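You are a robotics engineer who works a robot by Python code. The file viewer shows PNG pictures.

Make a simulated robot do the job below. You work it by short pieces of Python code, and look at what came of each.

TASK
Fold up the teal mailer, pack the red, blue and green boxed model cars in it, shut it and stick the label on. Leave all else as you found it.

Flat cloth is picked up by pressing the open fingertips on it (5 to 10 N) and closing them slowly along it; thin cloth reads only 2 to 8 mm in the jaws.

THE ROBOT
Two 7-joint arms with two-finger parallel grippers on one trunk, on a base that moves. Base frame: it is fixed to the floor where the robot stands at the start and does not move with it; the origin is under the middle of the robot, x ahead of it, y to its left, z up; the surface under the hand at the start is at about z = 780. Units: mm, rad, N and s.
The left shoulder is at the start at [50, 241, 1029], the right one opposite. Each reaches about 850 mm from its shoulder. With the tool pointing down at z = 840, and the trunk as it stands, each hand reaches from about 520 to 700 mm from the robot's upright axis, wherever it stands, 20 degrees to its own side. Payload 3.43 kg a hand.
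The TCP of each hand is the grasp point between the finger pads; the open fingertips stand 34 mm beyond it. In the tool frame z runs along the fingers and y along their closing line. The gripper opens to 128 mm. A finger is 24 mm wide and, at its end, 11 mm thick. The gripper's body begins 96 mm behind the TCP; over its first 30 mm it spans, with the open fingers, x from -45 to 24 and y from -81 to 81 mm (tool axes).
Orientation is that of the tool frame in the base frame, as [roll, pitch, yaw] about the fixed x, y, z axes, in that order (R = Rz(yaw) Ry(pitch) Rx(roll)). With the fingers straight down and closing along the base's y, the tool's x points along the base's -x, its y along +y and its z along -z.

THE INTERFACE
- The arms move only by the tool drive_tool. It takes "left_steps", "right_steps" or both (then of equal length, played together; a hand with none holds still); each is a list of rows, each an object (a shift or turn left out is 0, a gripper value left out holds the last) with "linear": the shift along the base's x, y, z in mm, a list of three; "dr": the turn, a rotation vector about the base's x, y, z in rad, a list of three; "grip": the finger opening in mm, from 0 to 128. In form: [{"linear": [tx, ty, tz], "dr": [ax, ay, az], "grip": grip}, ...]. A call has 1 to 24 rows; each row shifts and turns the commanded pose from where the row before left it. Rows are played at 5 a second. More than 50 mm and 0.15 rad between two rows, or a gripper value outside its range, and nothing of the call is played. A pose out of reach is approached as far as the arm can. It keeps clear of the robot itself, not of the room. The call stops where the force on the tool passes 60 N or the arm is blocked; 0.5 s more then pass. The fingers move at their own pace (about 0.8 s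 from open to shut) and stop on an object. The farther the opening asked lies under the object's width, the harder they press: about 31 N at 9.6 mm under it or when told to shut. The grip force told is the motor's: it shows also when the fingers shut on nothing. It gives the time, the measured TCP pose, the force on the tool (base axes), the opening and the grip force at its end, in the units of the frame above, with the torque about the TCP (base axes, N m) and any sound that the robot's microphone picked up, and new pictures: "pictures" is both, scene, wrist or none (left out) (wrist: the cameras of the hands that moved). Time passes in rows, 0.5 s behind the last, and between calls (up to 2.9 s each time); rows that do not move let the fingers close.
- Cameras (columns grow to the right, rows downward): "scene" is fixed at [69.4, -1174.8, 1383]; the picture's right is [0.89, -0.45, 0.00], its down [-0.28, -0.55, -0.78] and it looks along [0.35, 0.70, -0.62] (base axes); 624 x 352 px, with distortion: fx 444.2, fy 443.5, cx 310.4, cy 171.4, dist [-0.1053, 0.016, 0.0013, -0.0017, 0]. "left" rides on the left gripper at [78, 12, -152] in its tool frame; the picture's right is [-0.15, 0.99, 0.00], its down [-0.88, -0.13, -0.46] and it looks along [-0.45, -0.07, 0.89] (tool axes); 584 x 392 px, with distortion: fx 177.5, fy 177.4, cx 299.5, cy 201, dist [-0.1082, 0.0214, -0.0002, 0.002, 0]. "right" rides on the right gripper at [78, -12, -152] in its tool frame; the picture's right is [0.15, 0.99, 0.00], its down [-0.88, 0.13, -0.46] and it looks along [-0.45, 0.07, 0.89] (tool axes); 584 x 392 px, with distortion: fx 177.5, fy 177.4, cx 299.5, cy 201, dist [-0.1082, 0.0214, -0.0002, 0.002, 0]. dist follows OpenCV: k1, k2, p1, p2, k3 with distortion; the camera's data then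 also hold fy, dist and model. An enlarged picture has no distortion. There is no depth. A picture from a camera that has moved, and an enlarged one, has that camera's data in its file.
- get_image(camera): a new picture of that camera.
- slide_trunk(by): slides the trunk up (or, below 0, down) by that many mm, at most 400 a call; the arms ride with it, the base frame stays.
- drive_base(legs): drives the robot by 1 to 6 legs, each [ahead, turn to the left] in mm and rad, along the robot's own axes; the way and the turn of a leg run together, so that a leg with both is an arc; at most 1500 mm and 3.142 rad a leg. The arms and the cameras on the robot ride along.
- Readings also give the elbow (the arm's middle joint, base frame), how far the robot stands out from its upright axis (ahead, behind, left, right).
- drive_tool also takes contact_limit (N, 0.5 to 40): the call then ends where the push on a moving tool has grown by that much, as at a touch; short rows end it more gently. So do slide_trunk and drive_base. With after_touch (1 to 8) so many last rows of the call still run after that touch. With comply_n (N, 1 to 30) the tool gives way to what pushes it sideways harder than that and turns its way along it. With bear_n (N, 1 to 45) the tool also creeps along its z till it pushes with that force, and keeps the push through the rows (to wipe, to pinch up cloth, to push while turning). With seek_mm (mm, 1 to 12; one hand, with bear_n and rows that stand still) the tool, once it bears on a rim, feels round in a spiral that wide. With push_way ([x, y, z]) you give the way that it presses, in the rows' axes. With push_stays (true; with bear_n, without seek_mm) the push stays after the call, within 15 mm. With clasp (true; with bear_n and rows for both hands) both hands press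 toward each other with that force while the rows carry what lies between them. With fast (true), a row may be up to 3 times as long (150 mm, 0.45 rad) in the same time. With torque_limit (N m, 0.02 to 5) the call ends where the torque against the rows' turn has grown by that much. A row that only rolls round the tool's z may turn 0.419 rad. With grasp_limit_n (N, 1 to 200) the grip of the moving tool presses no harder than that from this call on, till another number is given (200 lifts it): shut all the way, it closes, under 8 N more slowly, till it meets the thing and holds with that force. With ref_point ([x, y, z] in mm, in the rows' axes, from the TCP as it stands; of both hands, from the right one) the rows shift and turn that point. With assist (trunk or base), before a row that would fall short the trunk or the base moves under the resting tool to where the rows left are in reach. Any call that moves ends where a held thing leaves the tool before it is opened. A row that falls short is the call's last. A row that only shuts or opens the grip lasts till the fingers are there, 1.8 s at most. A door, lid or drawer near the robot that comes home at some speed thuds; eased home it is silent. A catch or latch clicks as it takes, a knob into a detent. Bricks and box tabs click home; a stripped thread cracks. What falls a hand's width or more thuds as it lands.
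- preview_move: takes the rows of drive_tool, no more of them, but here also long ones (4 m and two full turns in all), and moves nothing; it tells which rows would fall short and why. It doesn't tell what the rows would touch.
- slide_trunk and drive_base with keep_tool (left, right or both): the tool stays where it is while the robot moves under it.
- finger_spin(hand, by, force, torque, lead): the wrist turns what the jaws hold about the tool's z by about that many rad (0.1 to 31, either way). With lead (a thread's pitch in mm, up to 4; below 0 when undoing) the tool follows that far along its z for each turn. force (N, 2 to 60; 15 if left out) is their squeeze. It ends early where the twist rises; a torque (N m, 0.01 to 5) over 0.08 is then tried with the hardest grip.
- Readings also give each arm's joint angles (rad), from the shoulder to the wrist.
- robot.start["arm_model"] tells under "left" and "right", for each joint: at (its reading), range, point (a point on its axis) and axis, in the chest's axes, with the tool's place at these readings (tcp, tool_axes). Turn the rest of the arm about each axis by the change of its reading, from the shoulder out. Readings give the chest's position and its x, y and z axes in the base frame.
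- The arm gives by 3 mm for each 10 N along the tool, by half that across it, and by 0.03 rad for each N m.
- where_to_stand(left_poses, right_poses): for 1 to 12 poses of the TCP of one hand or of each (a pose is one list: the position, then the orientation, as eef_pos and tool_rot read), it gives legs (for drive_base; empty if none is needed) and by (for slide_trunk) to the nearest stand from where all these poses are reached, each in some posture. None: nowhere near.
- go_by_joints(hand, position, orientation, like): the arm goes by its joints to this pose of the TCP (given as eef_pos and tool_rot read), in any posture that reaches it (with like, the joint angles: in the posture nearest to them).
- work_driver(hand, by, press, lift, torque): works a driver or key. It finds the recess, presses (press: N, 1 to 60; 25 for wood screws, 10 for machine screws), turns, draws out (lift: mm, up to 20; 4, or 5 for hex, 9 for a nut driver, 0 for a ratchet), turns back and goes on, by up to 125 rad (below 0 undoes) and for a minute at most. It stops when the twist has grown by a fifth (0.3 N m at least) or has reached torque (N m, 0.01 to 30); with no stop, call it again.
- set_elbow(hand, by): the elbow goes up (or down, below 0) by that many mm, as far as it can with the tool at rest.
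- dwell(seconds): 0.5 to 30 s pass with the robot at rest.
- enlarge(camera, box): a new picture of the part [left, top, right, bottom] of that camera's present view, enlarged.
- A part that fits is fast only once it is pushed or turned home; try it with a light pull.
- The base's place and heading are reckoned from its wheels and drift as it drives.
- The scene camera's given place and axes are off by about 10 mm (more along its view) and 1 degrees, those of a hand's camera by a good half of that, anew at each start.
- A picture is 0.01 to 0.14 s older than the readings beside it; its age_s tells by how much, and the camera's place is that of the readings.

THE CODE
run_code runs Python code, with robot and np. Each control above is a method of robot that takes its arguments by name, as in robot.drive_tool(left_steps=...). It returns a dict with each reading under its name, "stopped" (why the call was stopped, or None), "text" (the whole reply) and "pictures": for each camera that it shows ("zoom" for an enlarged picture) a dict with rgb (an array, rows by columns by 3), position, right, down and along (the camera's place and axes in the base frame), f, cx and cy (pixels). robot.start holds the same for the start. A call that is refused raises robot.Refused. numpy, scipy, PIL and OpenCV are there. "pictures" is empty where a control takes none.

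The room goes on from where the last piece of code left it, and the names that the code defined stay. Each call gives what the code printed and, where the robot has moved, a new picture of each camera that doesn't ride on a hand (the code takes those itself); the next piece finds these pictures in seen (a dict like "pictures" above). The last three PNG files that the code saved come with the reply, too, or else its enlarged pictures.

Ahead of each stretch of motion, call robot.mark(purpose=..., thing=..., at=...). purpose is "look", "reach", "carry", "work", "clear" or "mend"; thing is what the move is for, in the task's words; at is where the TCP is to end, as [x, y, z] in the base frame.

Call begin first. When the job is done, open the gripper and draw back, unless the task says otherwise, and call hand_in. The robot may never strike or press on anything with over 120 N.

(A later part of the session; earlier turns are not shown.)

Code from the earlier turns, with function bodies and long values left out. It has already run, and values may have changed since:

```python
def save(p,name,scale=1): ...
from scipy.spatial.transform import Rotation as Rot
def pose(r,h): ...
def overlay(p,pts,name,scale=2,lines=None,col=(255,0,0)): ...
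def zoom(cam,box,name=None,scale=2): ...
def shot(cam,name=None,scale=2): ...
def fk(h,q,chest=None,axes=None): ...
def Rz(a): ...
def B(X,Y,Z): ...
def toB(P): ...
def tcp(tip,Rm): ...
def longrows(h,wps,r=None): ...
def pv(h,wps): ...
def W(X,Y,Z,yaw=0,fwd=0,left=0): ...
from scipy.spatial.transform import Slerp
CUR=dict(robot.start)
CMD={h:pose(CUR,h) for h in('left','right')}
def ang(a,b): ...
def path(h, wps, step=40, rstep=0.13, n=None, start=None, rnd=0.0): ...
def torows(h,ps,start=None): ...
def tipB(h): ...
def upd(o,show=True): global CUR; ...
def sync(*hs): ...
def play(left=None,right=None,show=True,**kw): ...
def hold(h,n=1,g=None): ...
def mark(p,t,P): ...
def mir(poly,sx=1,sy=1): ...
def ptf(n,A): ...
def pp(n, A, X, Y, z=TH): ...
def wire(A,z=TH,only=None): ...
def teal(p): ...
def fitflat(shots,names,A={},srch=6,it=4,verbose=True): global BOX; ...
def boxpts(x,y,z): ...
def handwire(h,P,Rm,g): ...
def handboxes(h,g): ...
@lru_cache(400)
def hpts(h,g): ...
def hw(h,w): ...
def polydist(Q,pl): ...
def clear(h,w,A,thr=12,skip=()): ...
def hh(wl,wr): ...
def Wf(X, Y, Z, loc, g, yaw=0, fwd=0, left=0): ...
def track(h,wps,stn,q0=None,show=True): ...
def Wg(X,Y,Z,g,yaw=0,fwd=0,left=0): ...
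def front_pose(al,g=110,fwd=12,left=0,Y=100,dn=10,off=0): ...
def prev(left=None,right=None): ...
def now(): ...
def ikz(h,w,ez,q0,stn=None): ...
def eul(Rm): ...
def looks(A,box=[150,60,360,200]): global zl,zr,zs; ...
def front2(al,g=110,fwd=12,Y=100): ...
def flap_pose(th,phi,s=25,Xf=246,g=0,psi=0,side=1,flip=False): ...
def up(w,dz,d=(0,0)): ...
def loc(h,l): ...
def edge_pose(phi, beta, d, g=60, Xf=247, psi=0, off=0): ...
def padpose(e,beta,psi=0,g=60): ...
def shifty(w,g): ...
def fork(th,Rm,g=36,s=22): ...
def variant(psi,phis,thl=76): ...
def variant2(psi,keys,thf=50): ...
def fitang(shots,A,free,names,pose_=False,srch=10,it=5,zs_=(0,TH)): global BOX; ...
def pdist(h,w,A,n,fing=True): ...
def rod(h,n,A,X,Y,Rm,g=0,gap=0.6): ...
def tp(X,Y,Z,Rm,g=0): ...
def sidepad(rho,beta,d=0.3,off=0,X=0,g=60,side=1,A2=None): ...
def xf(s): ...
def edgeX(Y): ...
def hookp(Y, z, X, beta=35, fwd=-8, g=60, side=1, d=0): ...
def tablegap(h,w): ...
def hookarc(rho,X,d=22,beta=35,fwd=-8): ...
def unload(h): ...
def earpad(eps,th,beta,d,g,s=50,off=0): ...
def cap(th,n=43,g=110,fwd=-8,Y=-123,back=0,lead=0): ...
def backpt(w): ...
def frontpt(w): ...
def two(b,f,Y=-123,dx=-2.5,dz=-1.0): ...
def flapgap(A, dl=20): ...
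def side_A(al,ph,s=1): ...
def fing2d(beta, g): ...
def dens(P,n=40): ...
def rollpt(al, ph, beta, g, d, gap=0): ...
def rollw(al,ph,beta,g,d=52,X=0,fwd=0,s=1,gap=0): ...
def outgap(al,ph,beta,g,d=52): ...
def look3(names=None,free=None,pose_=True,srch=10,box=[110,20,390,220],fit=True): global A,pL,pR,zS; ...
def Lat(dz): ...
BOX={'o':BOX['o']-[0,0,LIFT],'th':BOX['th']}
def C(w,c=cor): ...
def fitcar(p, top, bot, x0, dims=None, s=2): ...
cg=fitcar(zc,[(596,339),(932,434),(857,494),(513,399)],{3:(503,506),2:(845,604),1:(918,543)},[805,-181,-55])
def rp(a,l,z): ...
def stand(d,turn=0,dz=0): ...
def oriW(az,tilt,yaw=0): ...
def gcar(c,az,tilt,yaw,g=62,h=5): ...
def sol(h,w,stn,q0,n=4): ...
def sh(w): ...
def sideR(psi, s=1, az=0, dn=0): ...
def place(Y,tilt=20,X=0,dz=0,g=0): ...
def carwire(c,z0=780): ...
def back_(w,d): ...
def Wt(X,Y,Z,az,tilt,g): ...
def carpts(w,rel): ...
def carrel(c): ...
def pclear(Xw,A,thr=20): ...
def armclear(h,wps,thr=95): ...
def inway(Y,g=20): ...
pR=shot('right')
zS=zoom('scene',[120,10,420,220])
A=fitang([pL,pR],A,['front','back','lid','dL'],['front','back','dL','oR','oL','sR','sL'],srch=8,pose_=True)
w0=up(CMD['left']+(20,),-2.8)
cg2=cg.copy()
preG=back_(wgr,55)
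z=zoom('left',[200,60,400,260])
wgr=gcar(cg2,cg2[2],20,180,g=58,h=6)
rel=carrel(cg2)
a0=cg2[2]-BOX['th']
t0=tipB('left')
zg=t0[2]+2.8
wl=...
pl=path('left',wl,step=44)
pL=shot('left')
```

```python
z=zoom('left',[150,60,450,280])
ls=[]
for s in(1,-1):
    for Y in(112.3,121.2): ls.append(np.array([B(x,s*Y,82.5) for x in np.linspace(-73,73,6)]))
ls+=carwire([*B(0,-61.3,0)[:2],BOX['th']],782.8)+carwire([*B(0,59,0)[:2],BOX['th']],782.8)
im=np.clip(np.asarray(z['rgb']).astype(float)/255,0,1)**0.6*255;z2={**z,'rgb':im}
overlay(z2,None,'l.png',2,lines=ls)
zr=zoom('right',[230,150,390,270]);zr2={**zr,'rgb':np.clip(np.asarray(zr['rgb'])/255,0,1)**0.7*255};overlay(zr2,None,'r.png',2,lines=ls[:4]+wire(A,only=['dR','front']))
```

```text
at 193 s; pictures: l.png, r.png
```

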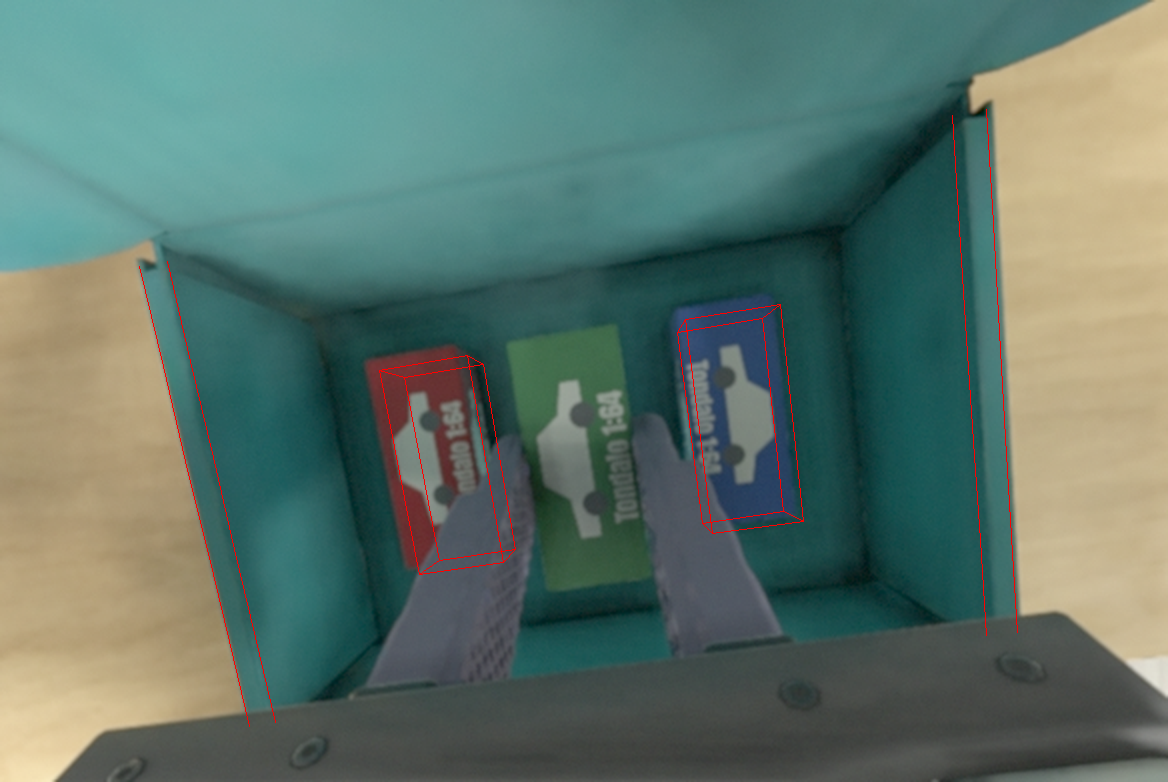

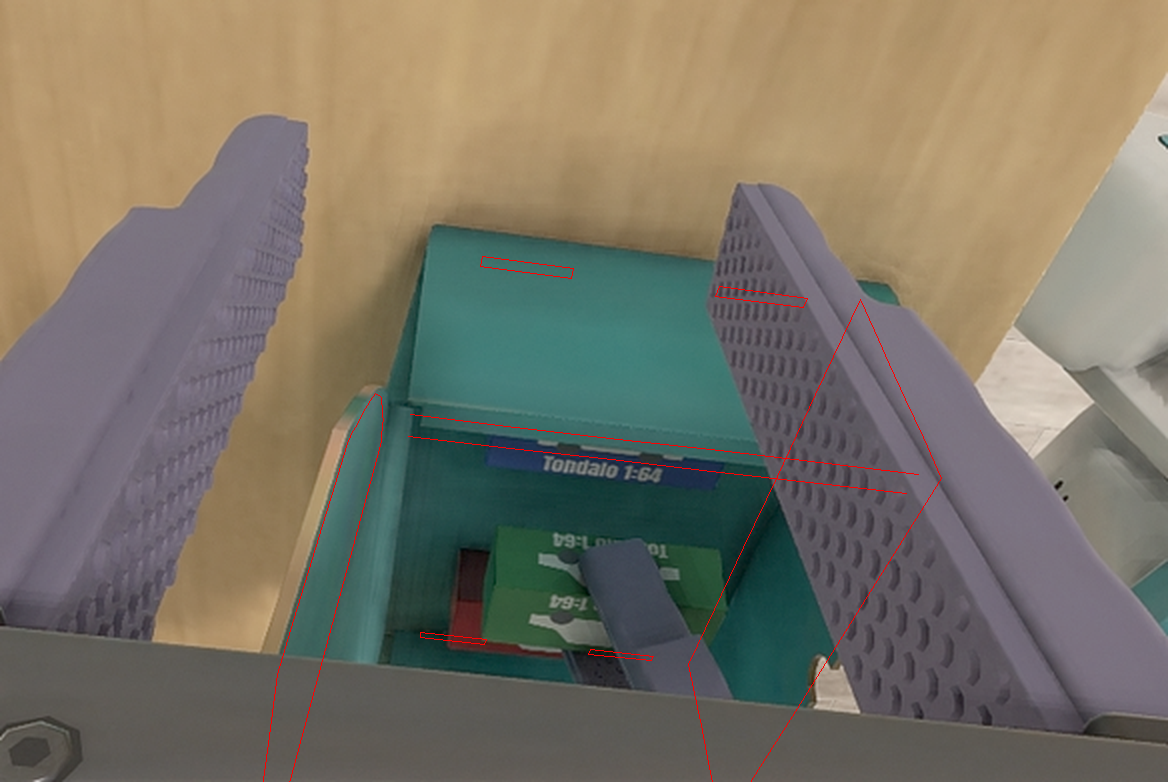

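```python
eL=pose(CUR,'left')[0]-CMD['left'][0]
w1=Wt(0,1.5,zg+12,0,20,20);w2=Wt(1,1.5,zg,0,20,20);w1=(w1[0]-eL,)+w1[1:];w2=(w2[0]-eL,)+w2[1:]
pl=[w1]+path('left',[w2],start=w1,n=2)+[(w2[0],w2[1],47)]*2+[up((w2[0],w2[1],47),-5.5)]
if prev(left=pl):
    mark('carry','green boxed model car',w2[0])
    o=play(left=pl)
    mark('work','teal mailer: hold it down by its floor',pl[-1][0])
    o=play(left=hold('left',4),bear_n=24,push_way=[0,0,-1],push_stays=True)
z=zoom('left',[150,60,450,280]);z2={**z,'rgb':np.clip(np.asarray(z['rgb'])/255,0,1)**0.6*255};overlay(z2,None,'l.png',2,lines=ls[:4])
```

```text
6 rows: every row is in reach
t 194.8 stopped: None
  left tipB [0.9 2.8 7.3] F [-0.4, 0.1, 0.2] M [0.03, 0.03, -0.01] open 46.9 0.0 err [-0.1 -0.   1.3] 0.003
  right tipB [  60.2 -231.4  136.6] F [0.7, 0.0, -0.2] M [0.01, -0.03, 0.04] open 70.4 0.0 err [ 0.3 -0.1  0.1] 0.0
  > left joints allow a turn about the tool's z of: [3.142, -0.698]
  > stops so far: 1, the hardest at 74 N
t 195.8 stopped: None
  left tipB [1.3 2.1 7.2] F [-0.7, 4.0, 23.9] M [0.13, -0.02, 0.0] open 46.9 0.1 err [-0.1 -0.8  1.1] 0.005
  right tipB [  59.4 -230.9  136.8] F [-0.1, -0.1, 1.0] M [0.02, 0.01, -0.02] open 70.4 0.1 err [-0.4  0.5  0.3] 0.002
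  > left_mean force: [-0.16, 2.18, 18.15]
  > right_mean force: [0.09, 0.06, 0.36]
  > left joints allow a turn about the tool's z of: [1.745, -1.047]
  > stops so far: 1, the hardest at 74 N
at 196 s; pictures: scene, l.png
```

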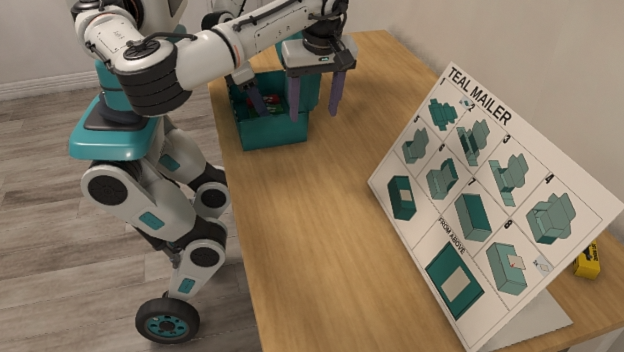

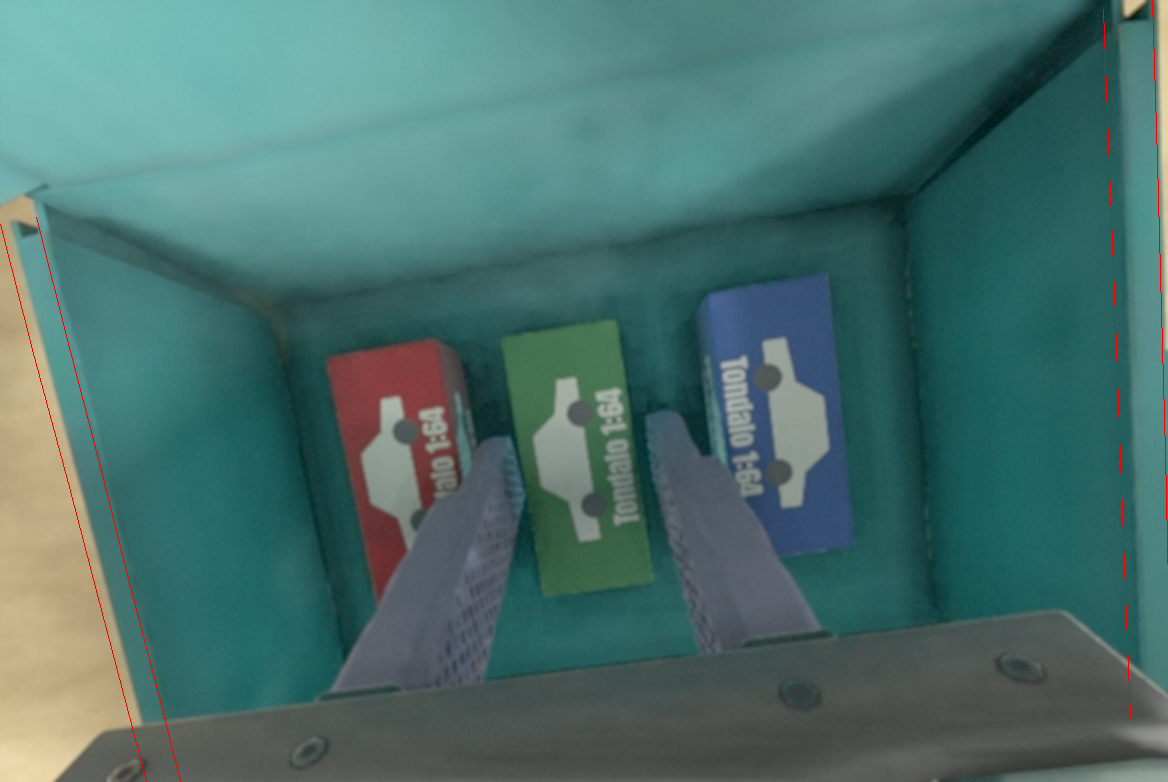

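```python
BOX={'o':B(0,-2.7,0),'th':BOX['th']}
def rc(X,Y,Z,g=70,be=16): return Wf(X,Y,Z,(-12,-g/2,34),g,90,0,be)
wr=[rc(99,-185,130),rc(97,-160,126),rc(84,-160,125)]
for th in(20,40,60,75,86):
    t=np.radians(th);wr.append(rc(85.4-52*np.sin(t)+1.4*np.cos(t),-108.3-52*np.cos(t)-1.4*np.sin(t),124))
wr+=[rc(32,-112.5,108),rc(31,-112.5,92)]
for w,th in zip(wr,(1,1,5,20,40,60,75,86,80,80)): print(toB(w[0]+34*w[1][:,2]).round(),clear('right',w,{**A,'dR':th},thr=15),hh((*pose(CUR,'left'),47),w))
pr=path('right',wr,step=16)
if prev(right=pr):
    mark('work','teal mailer: fold the right dust flap in',pr[-1][0])
    o=play(right=pr)
A['dR']=80
def lsp():
    ls=[]
    for s in(1,-1):
        for Y in(113.5,121.2): ls.append(np.array([B(x,s*Y,82.5) for x in np.linspace(-73,73,6)]))
    return ls
def br(z,g=0.65): return {**z,'rgb':np.clip(np.asarray(z['rgb'])/255,0,1)**g*255}
zr=zoom('right',[190,110,390,270]);overlay(br(zr),None,'r.png',2,lines=lsp()+wire(A,only=['dR']))
pL=shot('left');overlay(br(pL),None,'l.png',2,lines=lsp()+wire(A,only=['dR','lid','dL']))
zS=zoom('scene',[180,20,380,170]);save(zS,'s.png',2)
```

```text
[  64. -197.  127.] {} (129, 'body', 'tip+')
[  62. -172.  123.] {'dR': ('fin-', 5.1)} (105, 'body', 'tip+')
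[  49. -172.  122.] {'dR': ('tip-', 0.0)} (101, 'body', 'tip+')
[  34. -169.  121.] {'dR': ('tip-', 0.1)} (97, 'body', 'tip+')
[  18. -161.  121.] {'dR': ('tip-', 0.1)} (87, 'body', 'tip+')
[   6. -147.  121.] {'dR': ('tip-', 0.1)} (73, 'body', 'tip+')
[   1. -135.  121.] {'dR': ('tip-', 0.1)} (61, 'body', 'tip+')
[  -1. -125.  121.] {'dR': ('tip-', 0.0)} (51, 'body', 'tip+')
[  -3. -124.  105.] {'dR': ('tip-', 0.0)} (53, 'body', 'tip+')
[  -4. -124.   89.] {'feR': ('tip+', 11.1), 'beR': ('tip-', 12.0), 'oR': ('tip-', 7.7), 'sR': ('tip+', 7.3), 'iR': ('tip+', 9.9), 'dR': ('tip-', 0.7)} (57, 'body', 'tip+')
12 rows: every row is in reach
t 198.7 stopped: None
  left tipB [1.3 4.8 7.2] F [0.1, 3.4, 21.9] M [0.15, -0.01, 0.04] open 46.9 0.0 err [0. 0. 0.] 0.0
  right tipB [  -5.  -124.1   89.1] F [-0.7, -1.2, 0.6] M [-0.01, -0.03, -0.09] open 70.3 0.0 err [-1.2  0.2  0.4] 0.005
  > right joints allow a turn about the tool's z of: [3.665, -2.269]
  > stops so far: 1, the hardest at 74 N
at 199 s; pictures: scene, r.png, l.png, s.png
```

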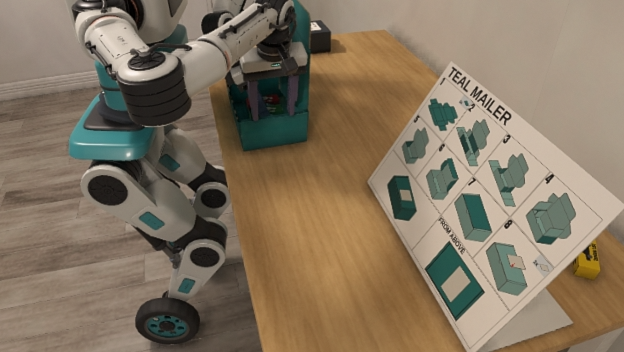

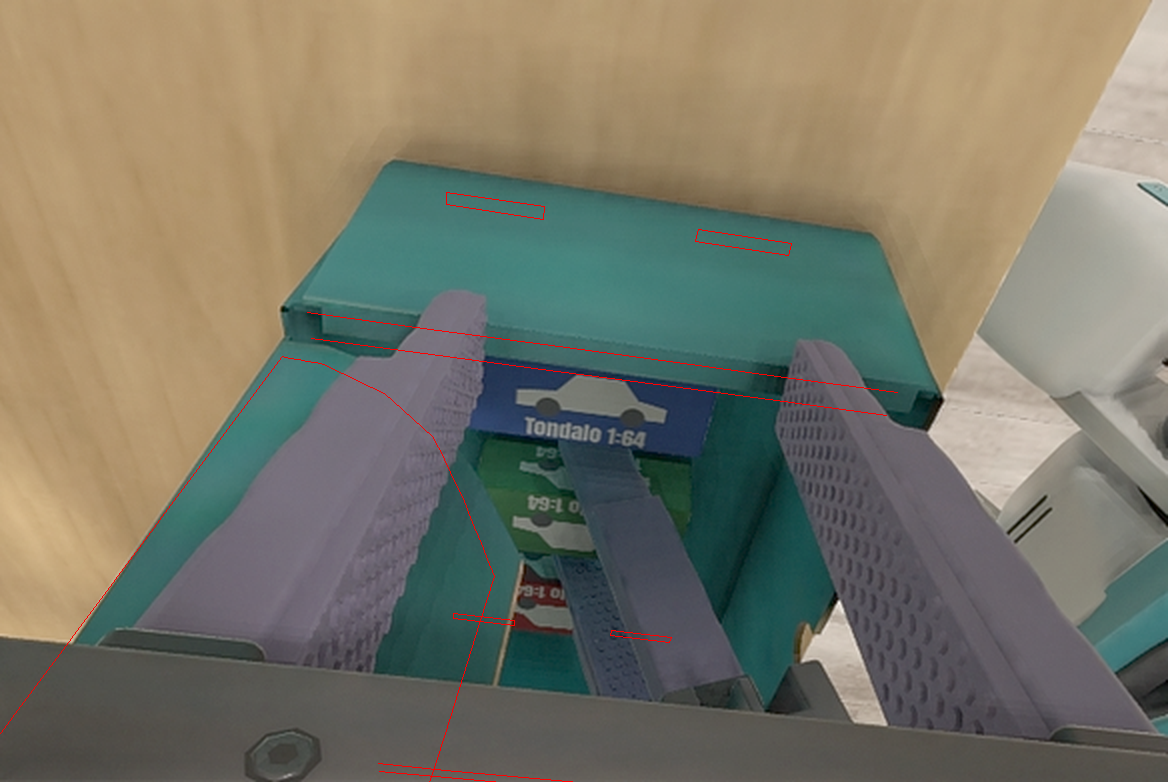

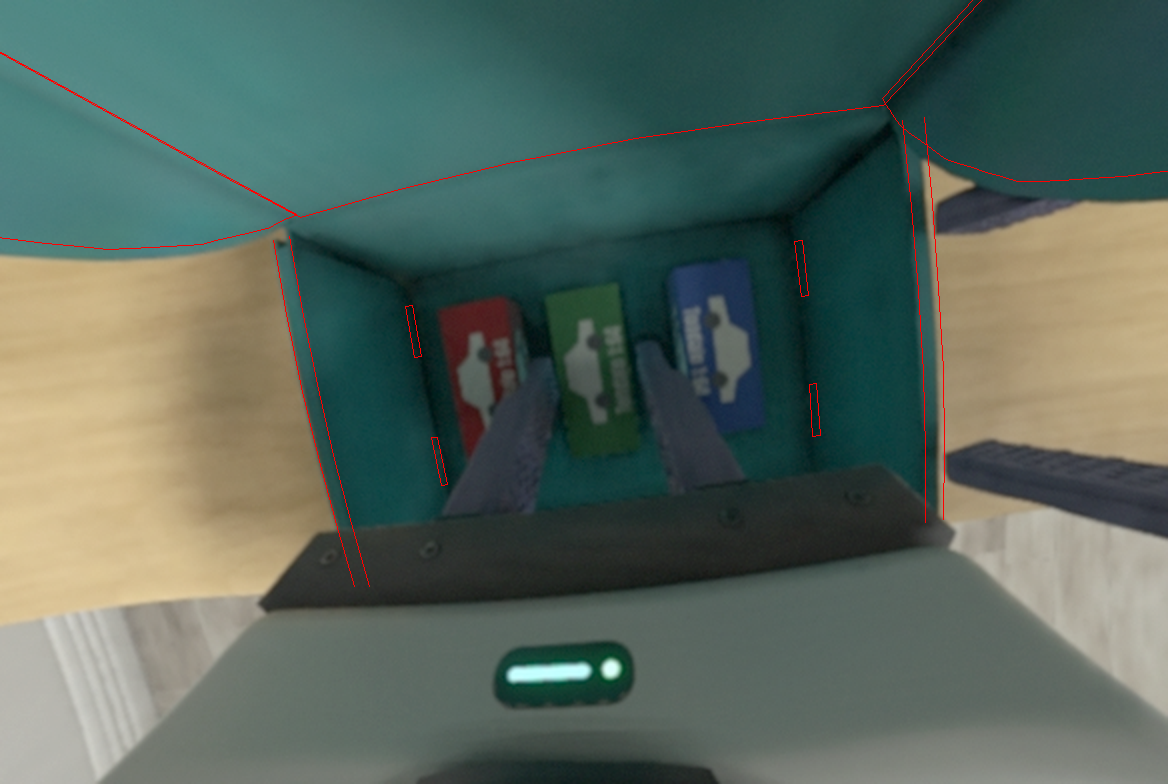

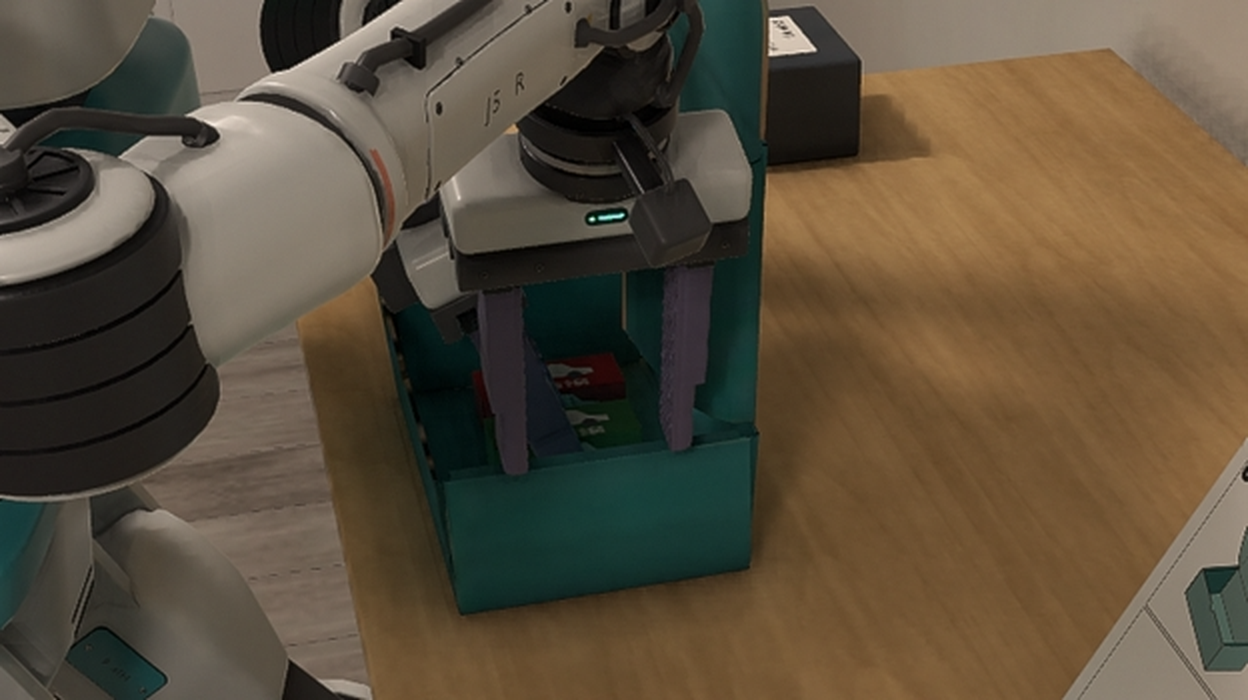

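```python
zr=zoom('right',[225,145,305,205]);overlay(br(zr),None,'r.png',2,lines=lsp()+handwire('right',*pose(CUR,'right'),70.3)[:24])
zl=zoom('left',[420,40,540,260]);overlay(br(zl),None,'l.png',2,lines=lsp()+handwire('right',*pose(CUR,'right'),70.3)[:24])
zs=zoom('scene',[245,100,310,137]);overlay(br(zs),None,'s.png',2,lines=lsp()+handwire('right',*pose(CUR,'right'),70.3)[:24])
```

```text
at 199 s; pictures: r.png, l.png, s.png
```

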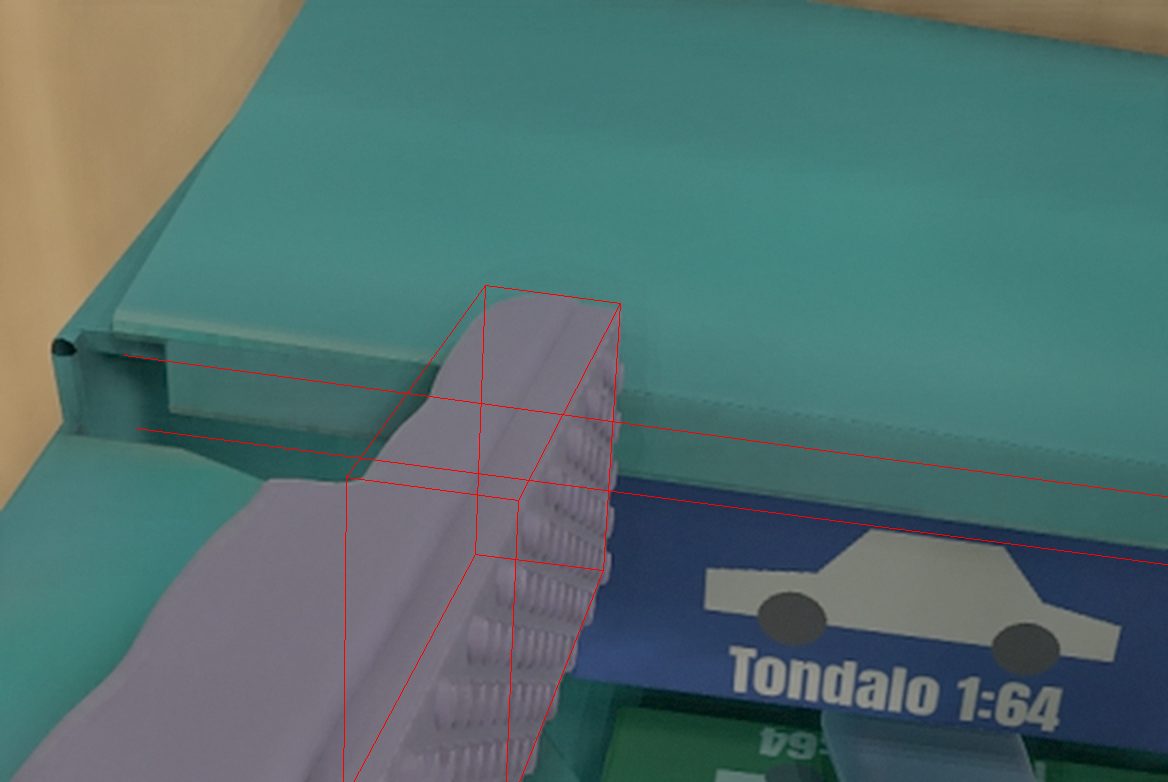

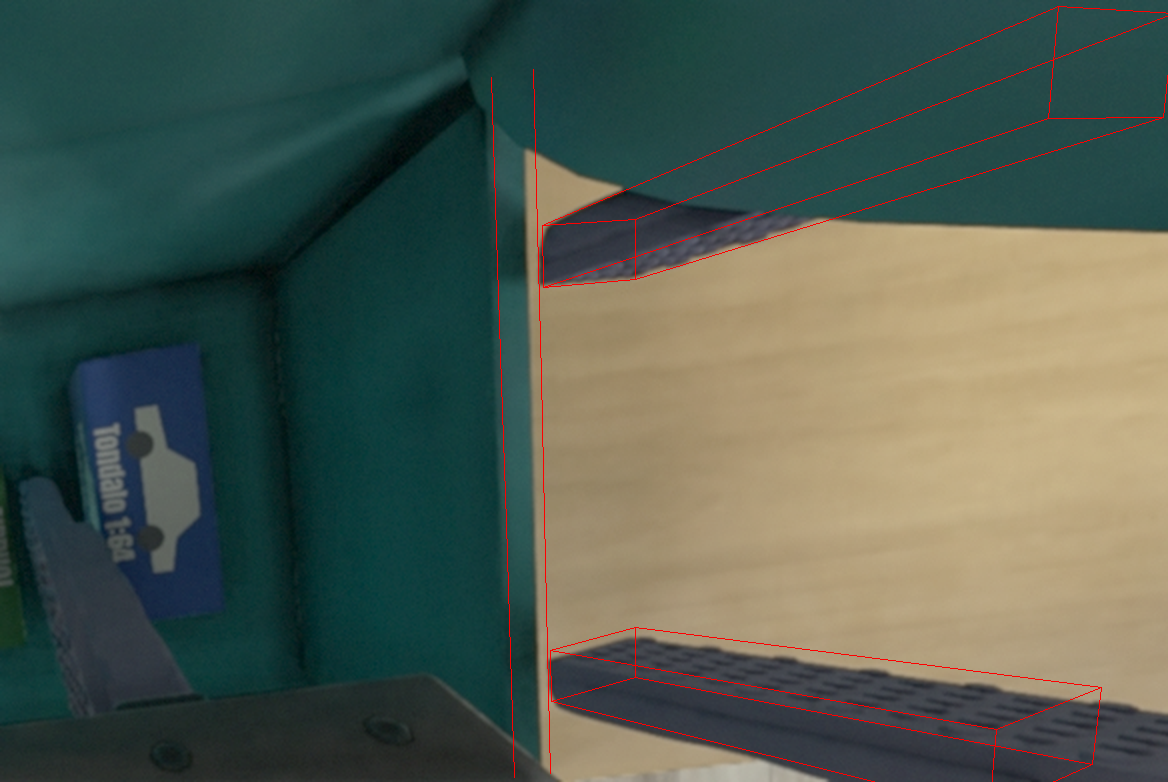

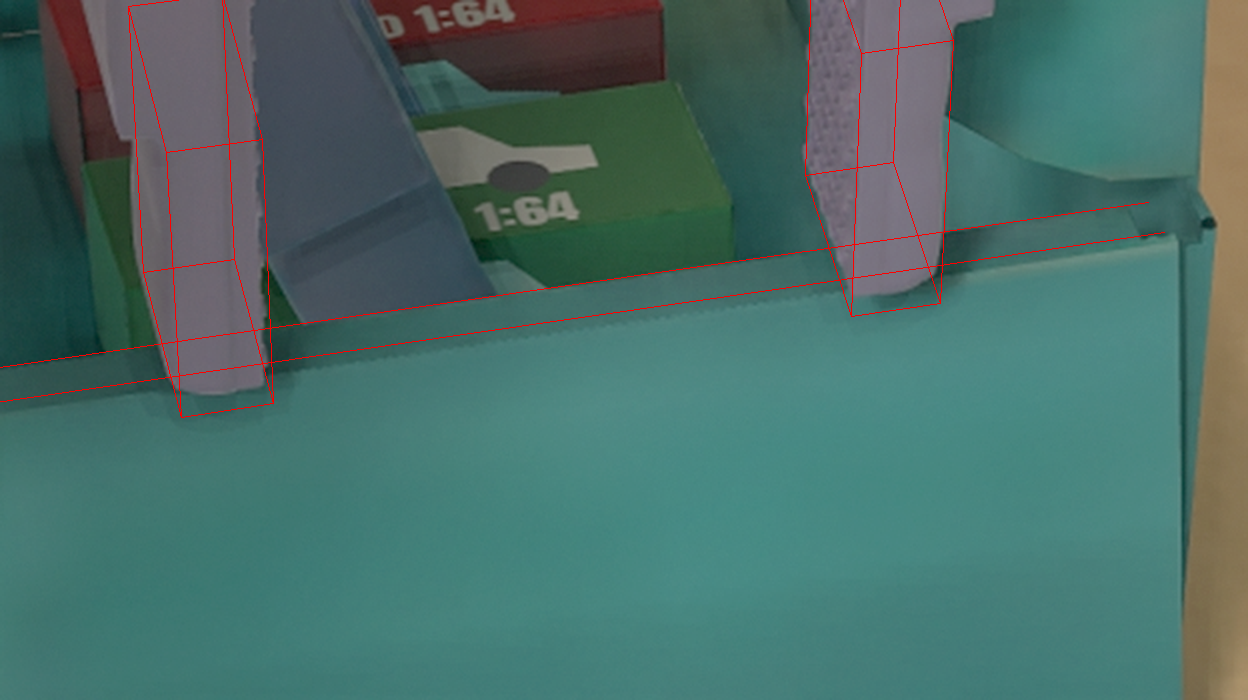

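```python
w=up(CMD['right']+(70,),-7.5,(0,1.3))
mark('work','teal mailer: hold it down by the right wall',w[0])
o=play(right=path('right',[w],n=2),show=False)
o=play(right=hold('right',5),bear_n=26,push_way=[0,0,-1],push_stays=True)
pL=shot('left');pR=shot('right');zS=zoom('scene',[150,0,400,180])
zr=zoom('right',[190,110,390,270]);overlay(br(zr),None,'r.png',2,lines=lsp())
A['lid']=5
A=fitang([pL,pR,zS],A,['front','back','lid','dR','dL'],['front','lid','tuck','dR','dL'],srch=14)
overlay(br(pL),None,'l.png',2,lines=lsp()+wire(A,only=['dR','lid','dL']))
overlay(zS,None,'s.png',2,lines=wire(A,only=['dR','lid','dL','tuck','back','front','oR']))
```

```text
t 200.6 stopped: None
  left tipB [1.3 4.8 7.1] F [0.2, 2.8, 24.4] M [0.11, -0.09, -0.02] open 46.9 0.1 err [-0.1  0.1 -0.1] 0.005
  right tipB [  -4.6 -122.3   80.7] F [-3.4, -2.1, 25.7] M [0.32, 0.36, -0.02] open 70.3 0.0 err [-0.8  0.2 -0.6] 0.013
  > left_mean force: [0.46, 2.96, 23.01]
  > right_mean force: [-2.84, -2.51, 18.53]
  > right joints allow a turn about the tool's z of: [3.665, -2.269]
  > stops so far: 1, the hardest at 74 N
91 pts med 0.56 {'front': 84.5, 'back': 87.2, 'dL': 18.9, 'lid': 0.2, 'tuck': 0.0, 'dR': 74.2, 'beL': 90.0, 'feL': 90.0, 'oL': 90.0, 'iL': 90.0, 'beR': 90.0, 'feR': 90.0, 'sL': 90.0, 'oR': 90.0, 'sR': 90.0, 'iR': 90.0} {'o': array([ 394.9, -227.4,  780. ]), 'th': np.float64(-10.339272273341681)}
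at 201 s; pictures: scene, r.png, l.png, s.png
```

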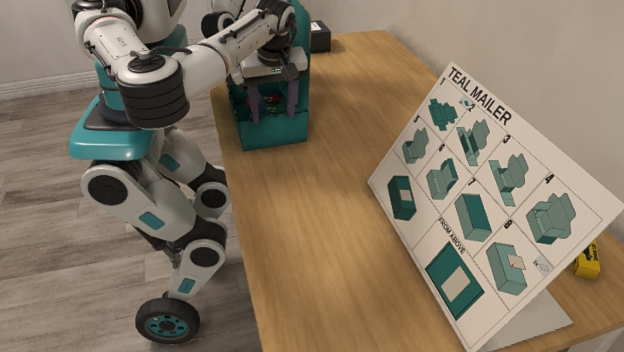

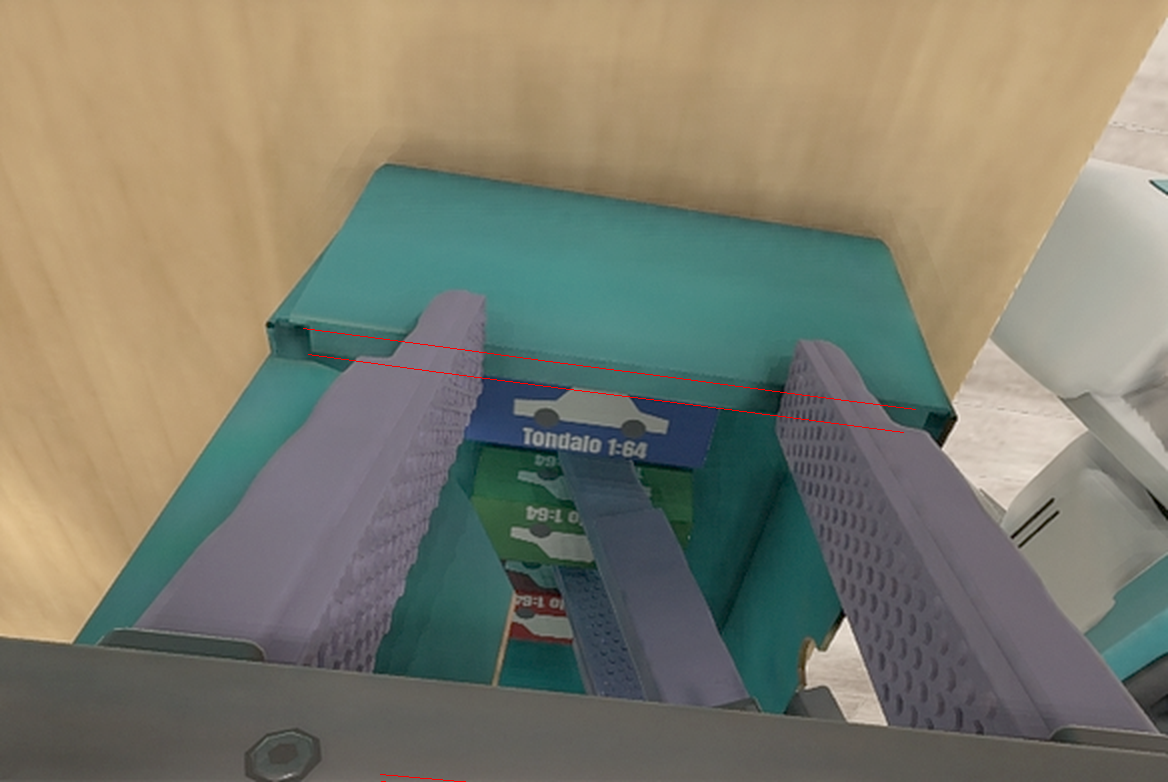

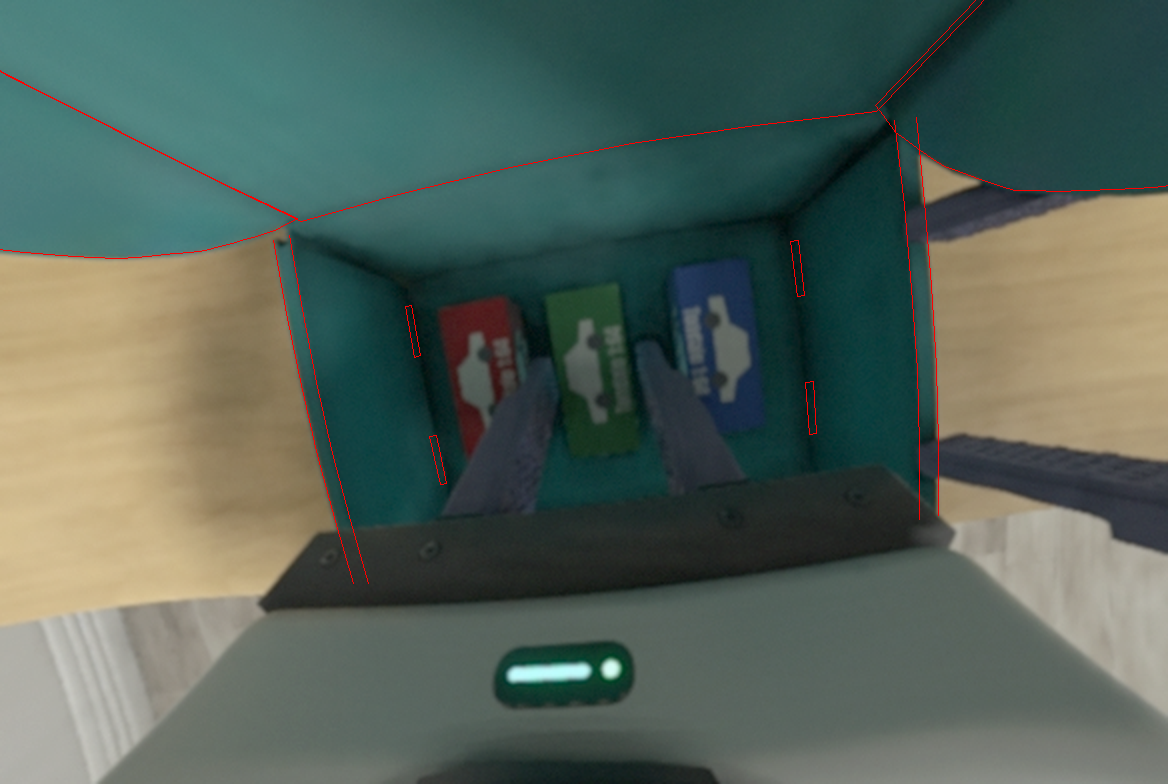

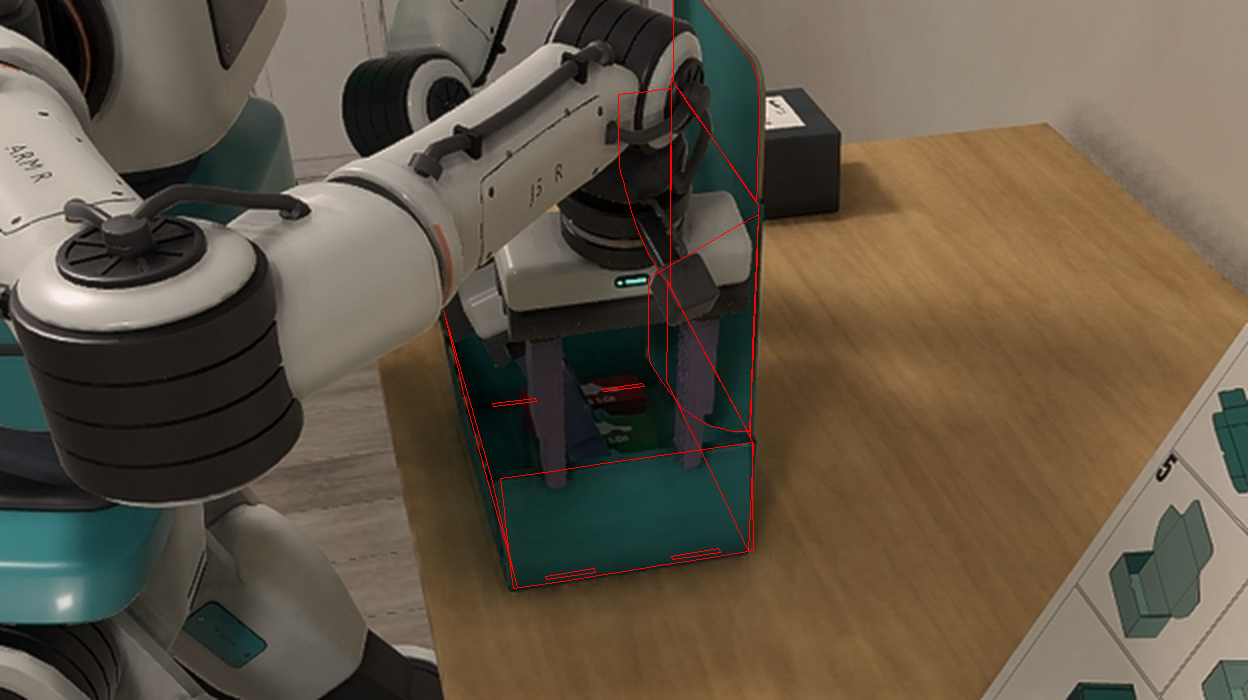

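```python
unload('left')
def tuckw(th,g,Y=72,d=42,A_=None):
    A2={**(A_ or A),'tuck':th};T=ptf('tuck',A2);c=(T@np.r_[302.5+d,Y,1.4,1])[:3];u=T[:3,0];psi=np.degrees(np.arctan2(-u[0],u[2]))
    return tp(*c,sideR(psi),g)
w_pre=tuckw(0,46,Y=128)
def mix(R1,R2,t): return Slerp([0,1],Rot.from_matrix(np.array([R1,R2])))(t).as_matrix()
Ra=oriW(BOX['th'],20,180);Rb=w_pre[1];print(np.degrees(ang(Ra,Rb)))
wl=[Wt(0,4.8,10,0,20,47),Wt(-12,6,70,0,20,47),tp(-20,45,118,mix(Ra,Rb,0.08),47),tp(-15,130,165,mix(Ra,Rb,0.4),46),tp(25,175,235,mix(Ra,Rb,0.75),46),tp(75,160,268,mix(Ra,Rb,0.95),46),w_pre]
pl=path('left',wl,step=42,rstep=0.14)
for w,r in zip(pl,armclear('left',pl)): print(toB(w[0]+34*w[1][:,2]).round(),clear('left',w,A,thr=25),hh(w,(*pose(CUR,'right'),70))[0],r)
prev(left=pl)
```

```text
107.96581359536434
[-5.  5. 35.] {} 57 ([1.99, -0.21, -1.98, 1.96, -1.62, 1.21, 2.35], np.float64(0.0), {})
[-13.  10.  75.] {} 62 ([2.07, -0.16, -1.88, 2.02, -1.55, 1.26, 2.33], np.float64(0.0), {})
[-18.  35. 106.] {} 97 ([2.15, -0.05, -1.82, 2.2, -1.59, 1.26, 2.37], np.float64(0.0), {})
[-19.  57. 124.] {} 136 ([2.2, 0.06, -1.8, 2.38, -1.68, 1.25, 2.4], np.float64(0.0), {})
[-17.  76. 135.] {} 164 ([2.22, 0.15, -1.8, 2.49, -1.77, 1.25, 2.39], np.float64(7.1), {})
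[-16.  96. 146.] {} 189 ([2.2, 0.23, -1.76, 2.49, -1.74, 1.27, 2.24], np.float64(27.7), {})
[-15. 116. 157.] {} 208 ([2.15, 0.39, -1.7, 2.49, -1.69, 1.27, 1.98], np.float64(47.1), {})
[-12. 132. 169.] {} 224 ([2.02, 0.76, -1.63, 2.49, -1.61, 1.16, 1.47], np.float64(61.1), {})
[ -3. 141. 184.] {} 233 ([1.83, 1.24, -1.63, 2.49, -1.45, 0.84, 0.72], np.float64(62.1), {})
[  6. 151. 199.] {'dL': ('tip-', 24.6)} 245 ([1.73, 1.53, -1.73, 2.49, -1.16, 0.59, 0.03], np.float64(54.5), {})
[ 14. 160. 213.] {'dL': ('tip-', 19.7)} 258 ([1.82, 1.68, -1.92, 2.49, -0.88, 0.51, -0.48], np.float64(43.0), {})
[ 22. 170. 228.] {'dL': ('tip-', 20.3)} 273 ([1.96, 1.79, -2.09, 2.49, -0.72, 0.54, -0.77], np.float64(29.6), {})
[ 35. 172. 242.] {} 280 ([2.07, 1.81, -2.2, 2.49, -0.64, 0.52, -0.93], np.float64(14.0), {})
[ 54. 166. 254.] {} 280 ([2.17, 1.77, -2.32, 2.47, -0.49, 0.47, -1.14], np.float64(0.0), {})
[ 72. 161. 266.] {} 278 ([2.19, 1.61, -2.39, 2.32, -0.06, 0.56, -1.62], np.float64(0.0), {})
[ 88. 128. 270.] {} 249 ([1.96, 1.37, -2.24, 2.19, 0.31, 0.61, -2.02], np.float64(0.0), {})
16 rows: left hand would fall short: row 4, 5, 6, 7, 8, 9, 10, 11, 12 (row 4: the arm would meet the robot's body; short by 6.0 mm and 0.017 rad; another posture of the arm reaches the last pose; with assist the robot looks for a place from which the rows are in reach)
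at 201 s; pictures: scene
```

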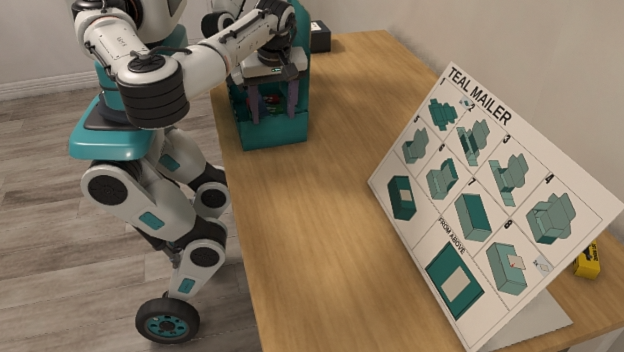

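```python
print(toB(fk('left',np.array(CUR['left_joint angles']),*now())[2][1]))
wl=[Wt(0,4.8,10,0,20,47),Wt(-8,5,48,-2,19,46),Wt(-14,30,105,-30,14,44),Wt(-8,115,140,-70,12,36),Wt(12,200,190,-95,30,36),Wt(52,205,245,-96,60,42),Wt(84,172,267,-91,84,46),w_pre]
pl=path('left',wl,step=44,rstep=0.145)
carsB=np.vstack([np.array([B(x,Y+y,z) for x in np.linspace(-40,44,8) for y in(-18,18) for z in(15,29)]) for Y in(-57,4,64)])
for w,r in zip(pl,armclear('left',pl)): print(toB(w[0]+34*w[1][:,2]).round(),clear('left',w,A,thr=25),hh(w,(*pose(CUR,'right'),70))[0],r)
prev(left=pl)
```

```text
[-215.9  355.1  335.5]
[-6.  5. 37.] {} 57 ([1.99, -0.19, -1.97, 1.97, -1.61, 1.2, 2.32], np.float64(0.0), {})
[-9. 10. 60.] {} 65 ([2.03, -0.12, -1.92, 2.03, -1.58, 1.2, 2.18], np.float64(0.0), {})
[-11.  17.  76.] {} 74 ([2.05, -0.04, -1.88, 2.08, -1.56, 1.19, 2.01], np.float64(0.0), {})
[-13.  25.  93.] {} 85 ([2.06, 0.04, -1.85, 2.12, -1.53, 1.18, 1.83], np.float64(0.0), {})
[-14.  35. 107.] {} 102 ([2.07, 0.13, -1.81, 2.16, -1.49, 1.18, 1.64], np.float64(0.0), {})
[-12.  52. 114.] {} 126 ([2.07, 0.22, -1.8, 2.22, -1.48, 1.17, 1.47], np.float64(0.0), {})
[-11.  69. 121.] {} 143 ([2.06, 0.32, -1.79, 2.27, -1.46, 1.17, 1.28], np.float64(0.0), {})
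[-10.  87. 128.] {} 159 ([2.06, 0.42, -1.77, 2.3, -1.43, 1.18, 1.07], np.float64(0.0), {})
[ -9. 104. 136.] {} 177 ([2.05, 0.51, -1.75, 2.33, -1.38, 1.2, 0.86], np.float64(0.0), {})
[ -6. 124. 145.] {} 205 ([2.04, 0.65, -1.73, 2.37, -1.35, 1.2, 0.64], np.float64(0.0), {})
[ -0. 146. 158.] {} 249 ([2.02, 0.85, -1.69, 2.43, -1.32, 1.19, 0.39], np.float64(0.0), {})
[  5. 169. 172.] {} 277 ([2.0, 1.05, -1.66, 2.45, -1.24, 1.18, 0.1], np.float64(0.0), {})
[ 10. 192. 185.] {'dL': ('tip-', 22.1)} 299 ([1.97, 1.23, -1.63, 2.42, -1.13, 1.2, -0.21], np.float64(0.0), {})
[ 19. 200. 199.] {'dL': ('tip-', 20.0)} 306 ([1.94, 1.35, -1.61, 2.38, -1.03, 1.17, -0.44], np.float64(0.0), {})
[ 30. 201. 214.] {} 309 ([1.9, 1.45, -1.62, 2.34, -0.93, 1.1, -0.62], np.float64(0.0), {})
[ 41. 203. 229.] {} 313 ([1.87, 1.51, -1.64, 2.28, -0.8, 1.05, -0.8], np.float64(0.0), {})
[ 52. 205. 245.] {} 319 ([1.83, 1.56, -1.67, 2.22, -0.64, 1.01, -1.0], np.float64(0.0), {})
[ 63. 193. 252.] {} 311 ([1.78, 1.57, -1.72, 2.21, -0.51, 0.89, -1.17], np.float64(0.0), {})
[ 73. 182. 260.] {} 303 ([1.73, 1.56, -1.77, 2.19, -0.33, 0.8, -1.38], np.float64(0.0), {})
[ 84. 172. 267.] {} 293 ([1.66, 1.53, -1.81, 2.18, -0.1, 0.73, -1.64], np.float64(0.0), {})
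[ 88. 128. 270.] {} 249 ([1.53, 1.4, -1.77, 2.19, 0.14, 0.59, -1.87], np.float64(0.0), {})
21 rows: every row is in reach
at 201 s; pictures: scene
```

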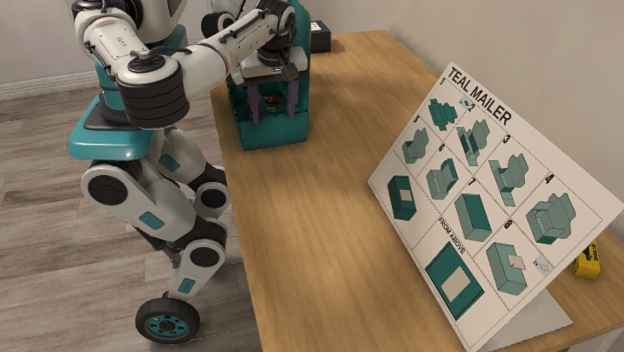

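```python
def tuckw(th,g,Y=72,d=42,A_=None):
    A2={**(A_ or A),'tuck':th};T=ptf('tuck',A2);c=(T@np.r_[302.5+d,Y,1.4,1])[:3];u=T[:3,0];psi=np.degrees(np.arctan2(-u[0],u[2]))
    return tp(*c,sideR(psi+180),g)
w_pre=tuckw(0,46,Y=128)
wl=[Wg(0,4.8,10,47,180,20),Wg(-8,5,48,46,180,20),Wg(-17,48,110,44,180,20),Wg(-22,140,133,40,184,13,0),Wg(-2,222,160,36,212,0,-10),Wg(36,218,218,40,243,0,-44),Wg(80,180,262,46,266,0,-80),w_pre]
pl=path('left',wl,step=44,rstep=0.145)
roll=[tuckw(0,46)]+[tuckw(t,0) for t in(25,50,75,102)]
for w,r in zip(pl+roll,armclear('left',pl+roll)): print(toB(w[0]+34*w[1][:,2]).round(),clear('left',w,A,thr=25),hh(w,(*pose(CUR,'right'),70))[0],r)
prev(left=pl);prev(left=pl[2::3]+roll)
```

```text
[-5.  5. 36.] {} 56 ([1.99, -0.21, -1.97, 1.96, -1.62, 1.21, 2.35], np.float64(0.0), {})
[-12.  22.  72.] {} 73 ([2.07, -0.13, -1.89, 2.05, -1.55, 1.26, 2.34], np.float64(0.0), {})
[-17.  46. 107.] {} 97 ([2.13, -0.04, -1.82, 2.14, -1.47, 1.3, 2.32], np.float64(0.0), {})
[-19.  85. 119.] {} 138 ([2.15, 0.12, -1.8, 2.26, -1.43, 1.3, 2.3], np.float64(0.0), {})
[-21. 126. 130.] {} 180 ([2.17, 0.29, -1.79, 2.36, -1.37, 1.3, 2.26], np.float64(0.0), {})
[-19. 153. 137.] {} 208 ([2.17, 0.45, -1.79, 2.42, -1.32, 1.3, 2.24], np.float64(0.0), {})
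[-14. 173. 143.] {} 234 ([2.17, 0.61, -1.8, 2.44, -1.28, 1.29, 2.22], np.float64(0.0), {})
[-10. 193. 150.] {} 261 ([2.18, 0.77, -1.81, 2.45, -1.23, 1.3, 2.19], np.float64(0.0), {})
[ -5. 212. 157.] {} 289 ([2.18, 0.93, -1.82, 2.45, -1.18, 1.32, 2.16], np.float64(0.0), {})
[  1. 221. 165.] {} 313 ([2.18, 1.06, -1.82, 2.43, -1.14, 1.32, 2.14], np.float64(0.0), {})
[  7. 221. 174.] {} 312 ([2.17, 1.16, -1.81, 2.42, -1.1, 1.29, 2.12], np.float64(0.0), {})
[ 13. 220. 184.] {} 311 ([2.16, 1.26, -1.81, 2.4, -1.07, 1.25, 2.11], np.float64(0.0), {})
[ 20. 219. 194.] {} 312 ([2.15, 1.35, -1.81, 2.39, -1.03, 1.21, 2.1], np.float64(0.0), {})
[ 27. 218. 205.] {} 315 ([2.14, 1.44, -1.81, 2.37, -0.99, 1.17, 2.1], np.float64(0.0), {})
[ 34. 218. 216.] {} 318 ([2.13, 1.52, -1.82, 2.37, -0.95, 1.11, 2.1], np.float64(0.0), {})
[ 42. 212. 224.] {} 316 ([2.1, 1.56, -1.85, 2.33, -0.87, 1.04, 2.05], np.float64(0.0), {})
[ 50. 204. 232.] {} 313 ([2.07, 1.58, -1.89, 2.3, -0.77, 0.97, 1.98], np.float64(0.0), {})
[ 58. 197. 240.] {} 311 ([2.03, 1.59, -1.93, 2.26, -0.65, 0.89, 1.9], np.float64(0.0), {})
[ 67. 190. 249.] {} 307 ([2.0, 1.59, -1.97, 2.24, -0.51, 0.82, 1.79], np.float64(0.0), {})
[ 75. 183. 258.] {} 302 ([1.96, 1.58, -2.01, 2.22, -0.34, 0.76, 1.66], np.float64(0.0), {})
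[ 83. 163. 264.] {} 284 ([1.89, 1.52, -2.04, 2.21, -0.1, 0.67, 1.47], np.float64(0.0), {})
[ 88. 128. 270.] {} 249 ([1.73, 1.39, -1.99, 2.19, 0.21, 0.59, 1.21], np.float64(0.0), {})
[ 88.  72. 270.] {'tuck': ('tip+', 21.6)} 194 ([1.62, 1.22, -1.87, 2.2, 0.36, 0.42, 1.08], np.float64(0.0), {})
[ 70.  72. 266.] {'tuck': ('tip+', 1.3)} 194 ([1.49, 1.25, -1.75, 2.27, 0.28, 0.38, 0.68], np.float64(0.0), {})
[ 55.  72. 256.] {'tuck': ('tip+', 14.5)} 192 ([1.33, 1.27, -1.62, 2.31, 0.22, 0.34, 0.26], np.float64(0.0), {})
[ 46.  72. 240.] {'tuck': ('tip+', 24.7), 'dL': ('fin-', 19.9)} 190 ([1.14, 1.28, -1.49, 2.33, 0.14, 0.33, -0.17], np.float64(0.0), {})
[ 45.  72. 221.] {'lid': ('fin-', 23.9), 'dL': ('fin-', 5.1)} 190 ([0.96, 1.26, -1.36, 2.3, 0.05, 0.34, -0.62], np.float64(0.0), {})
22 rows: every row is in reach
12 rows: every row is in reach
at 201 s; pictures: scene
```

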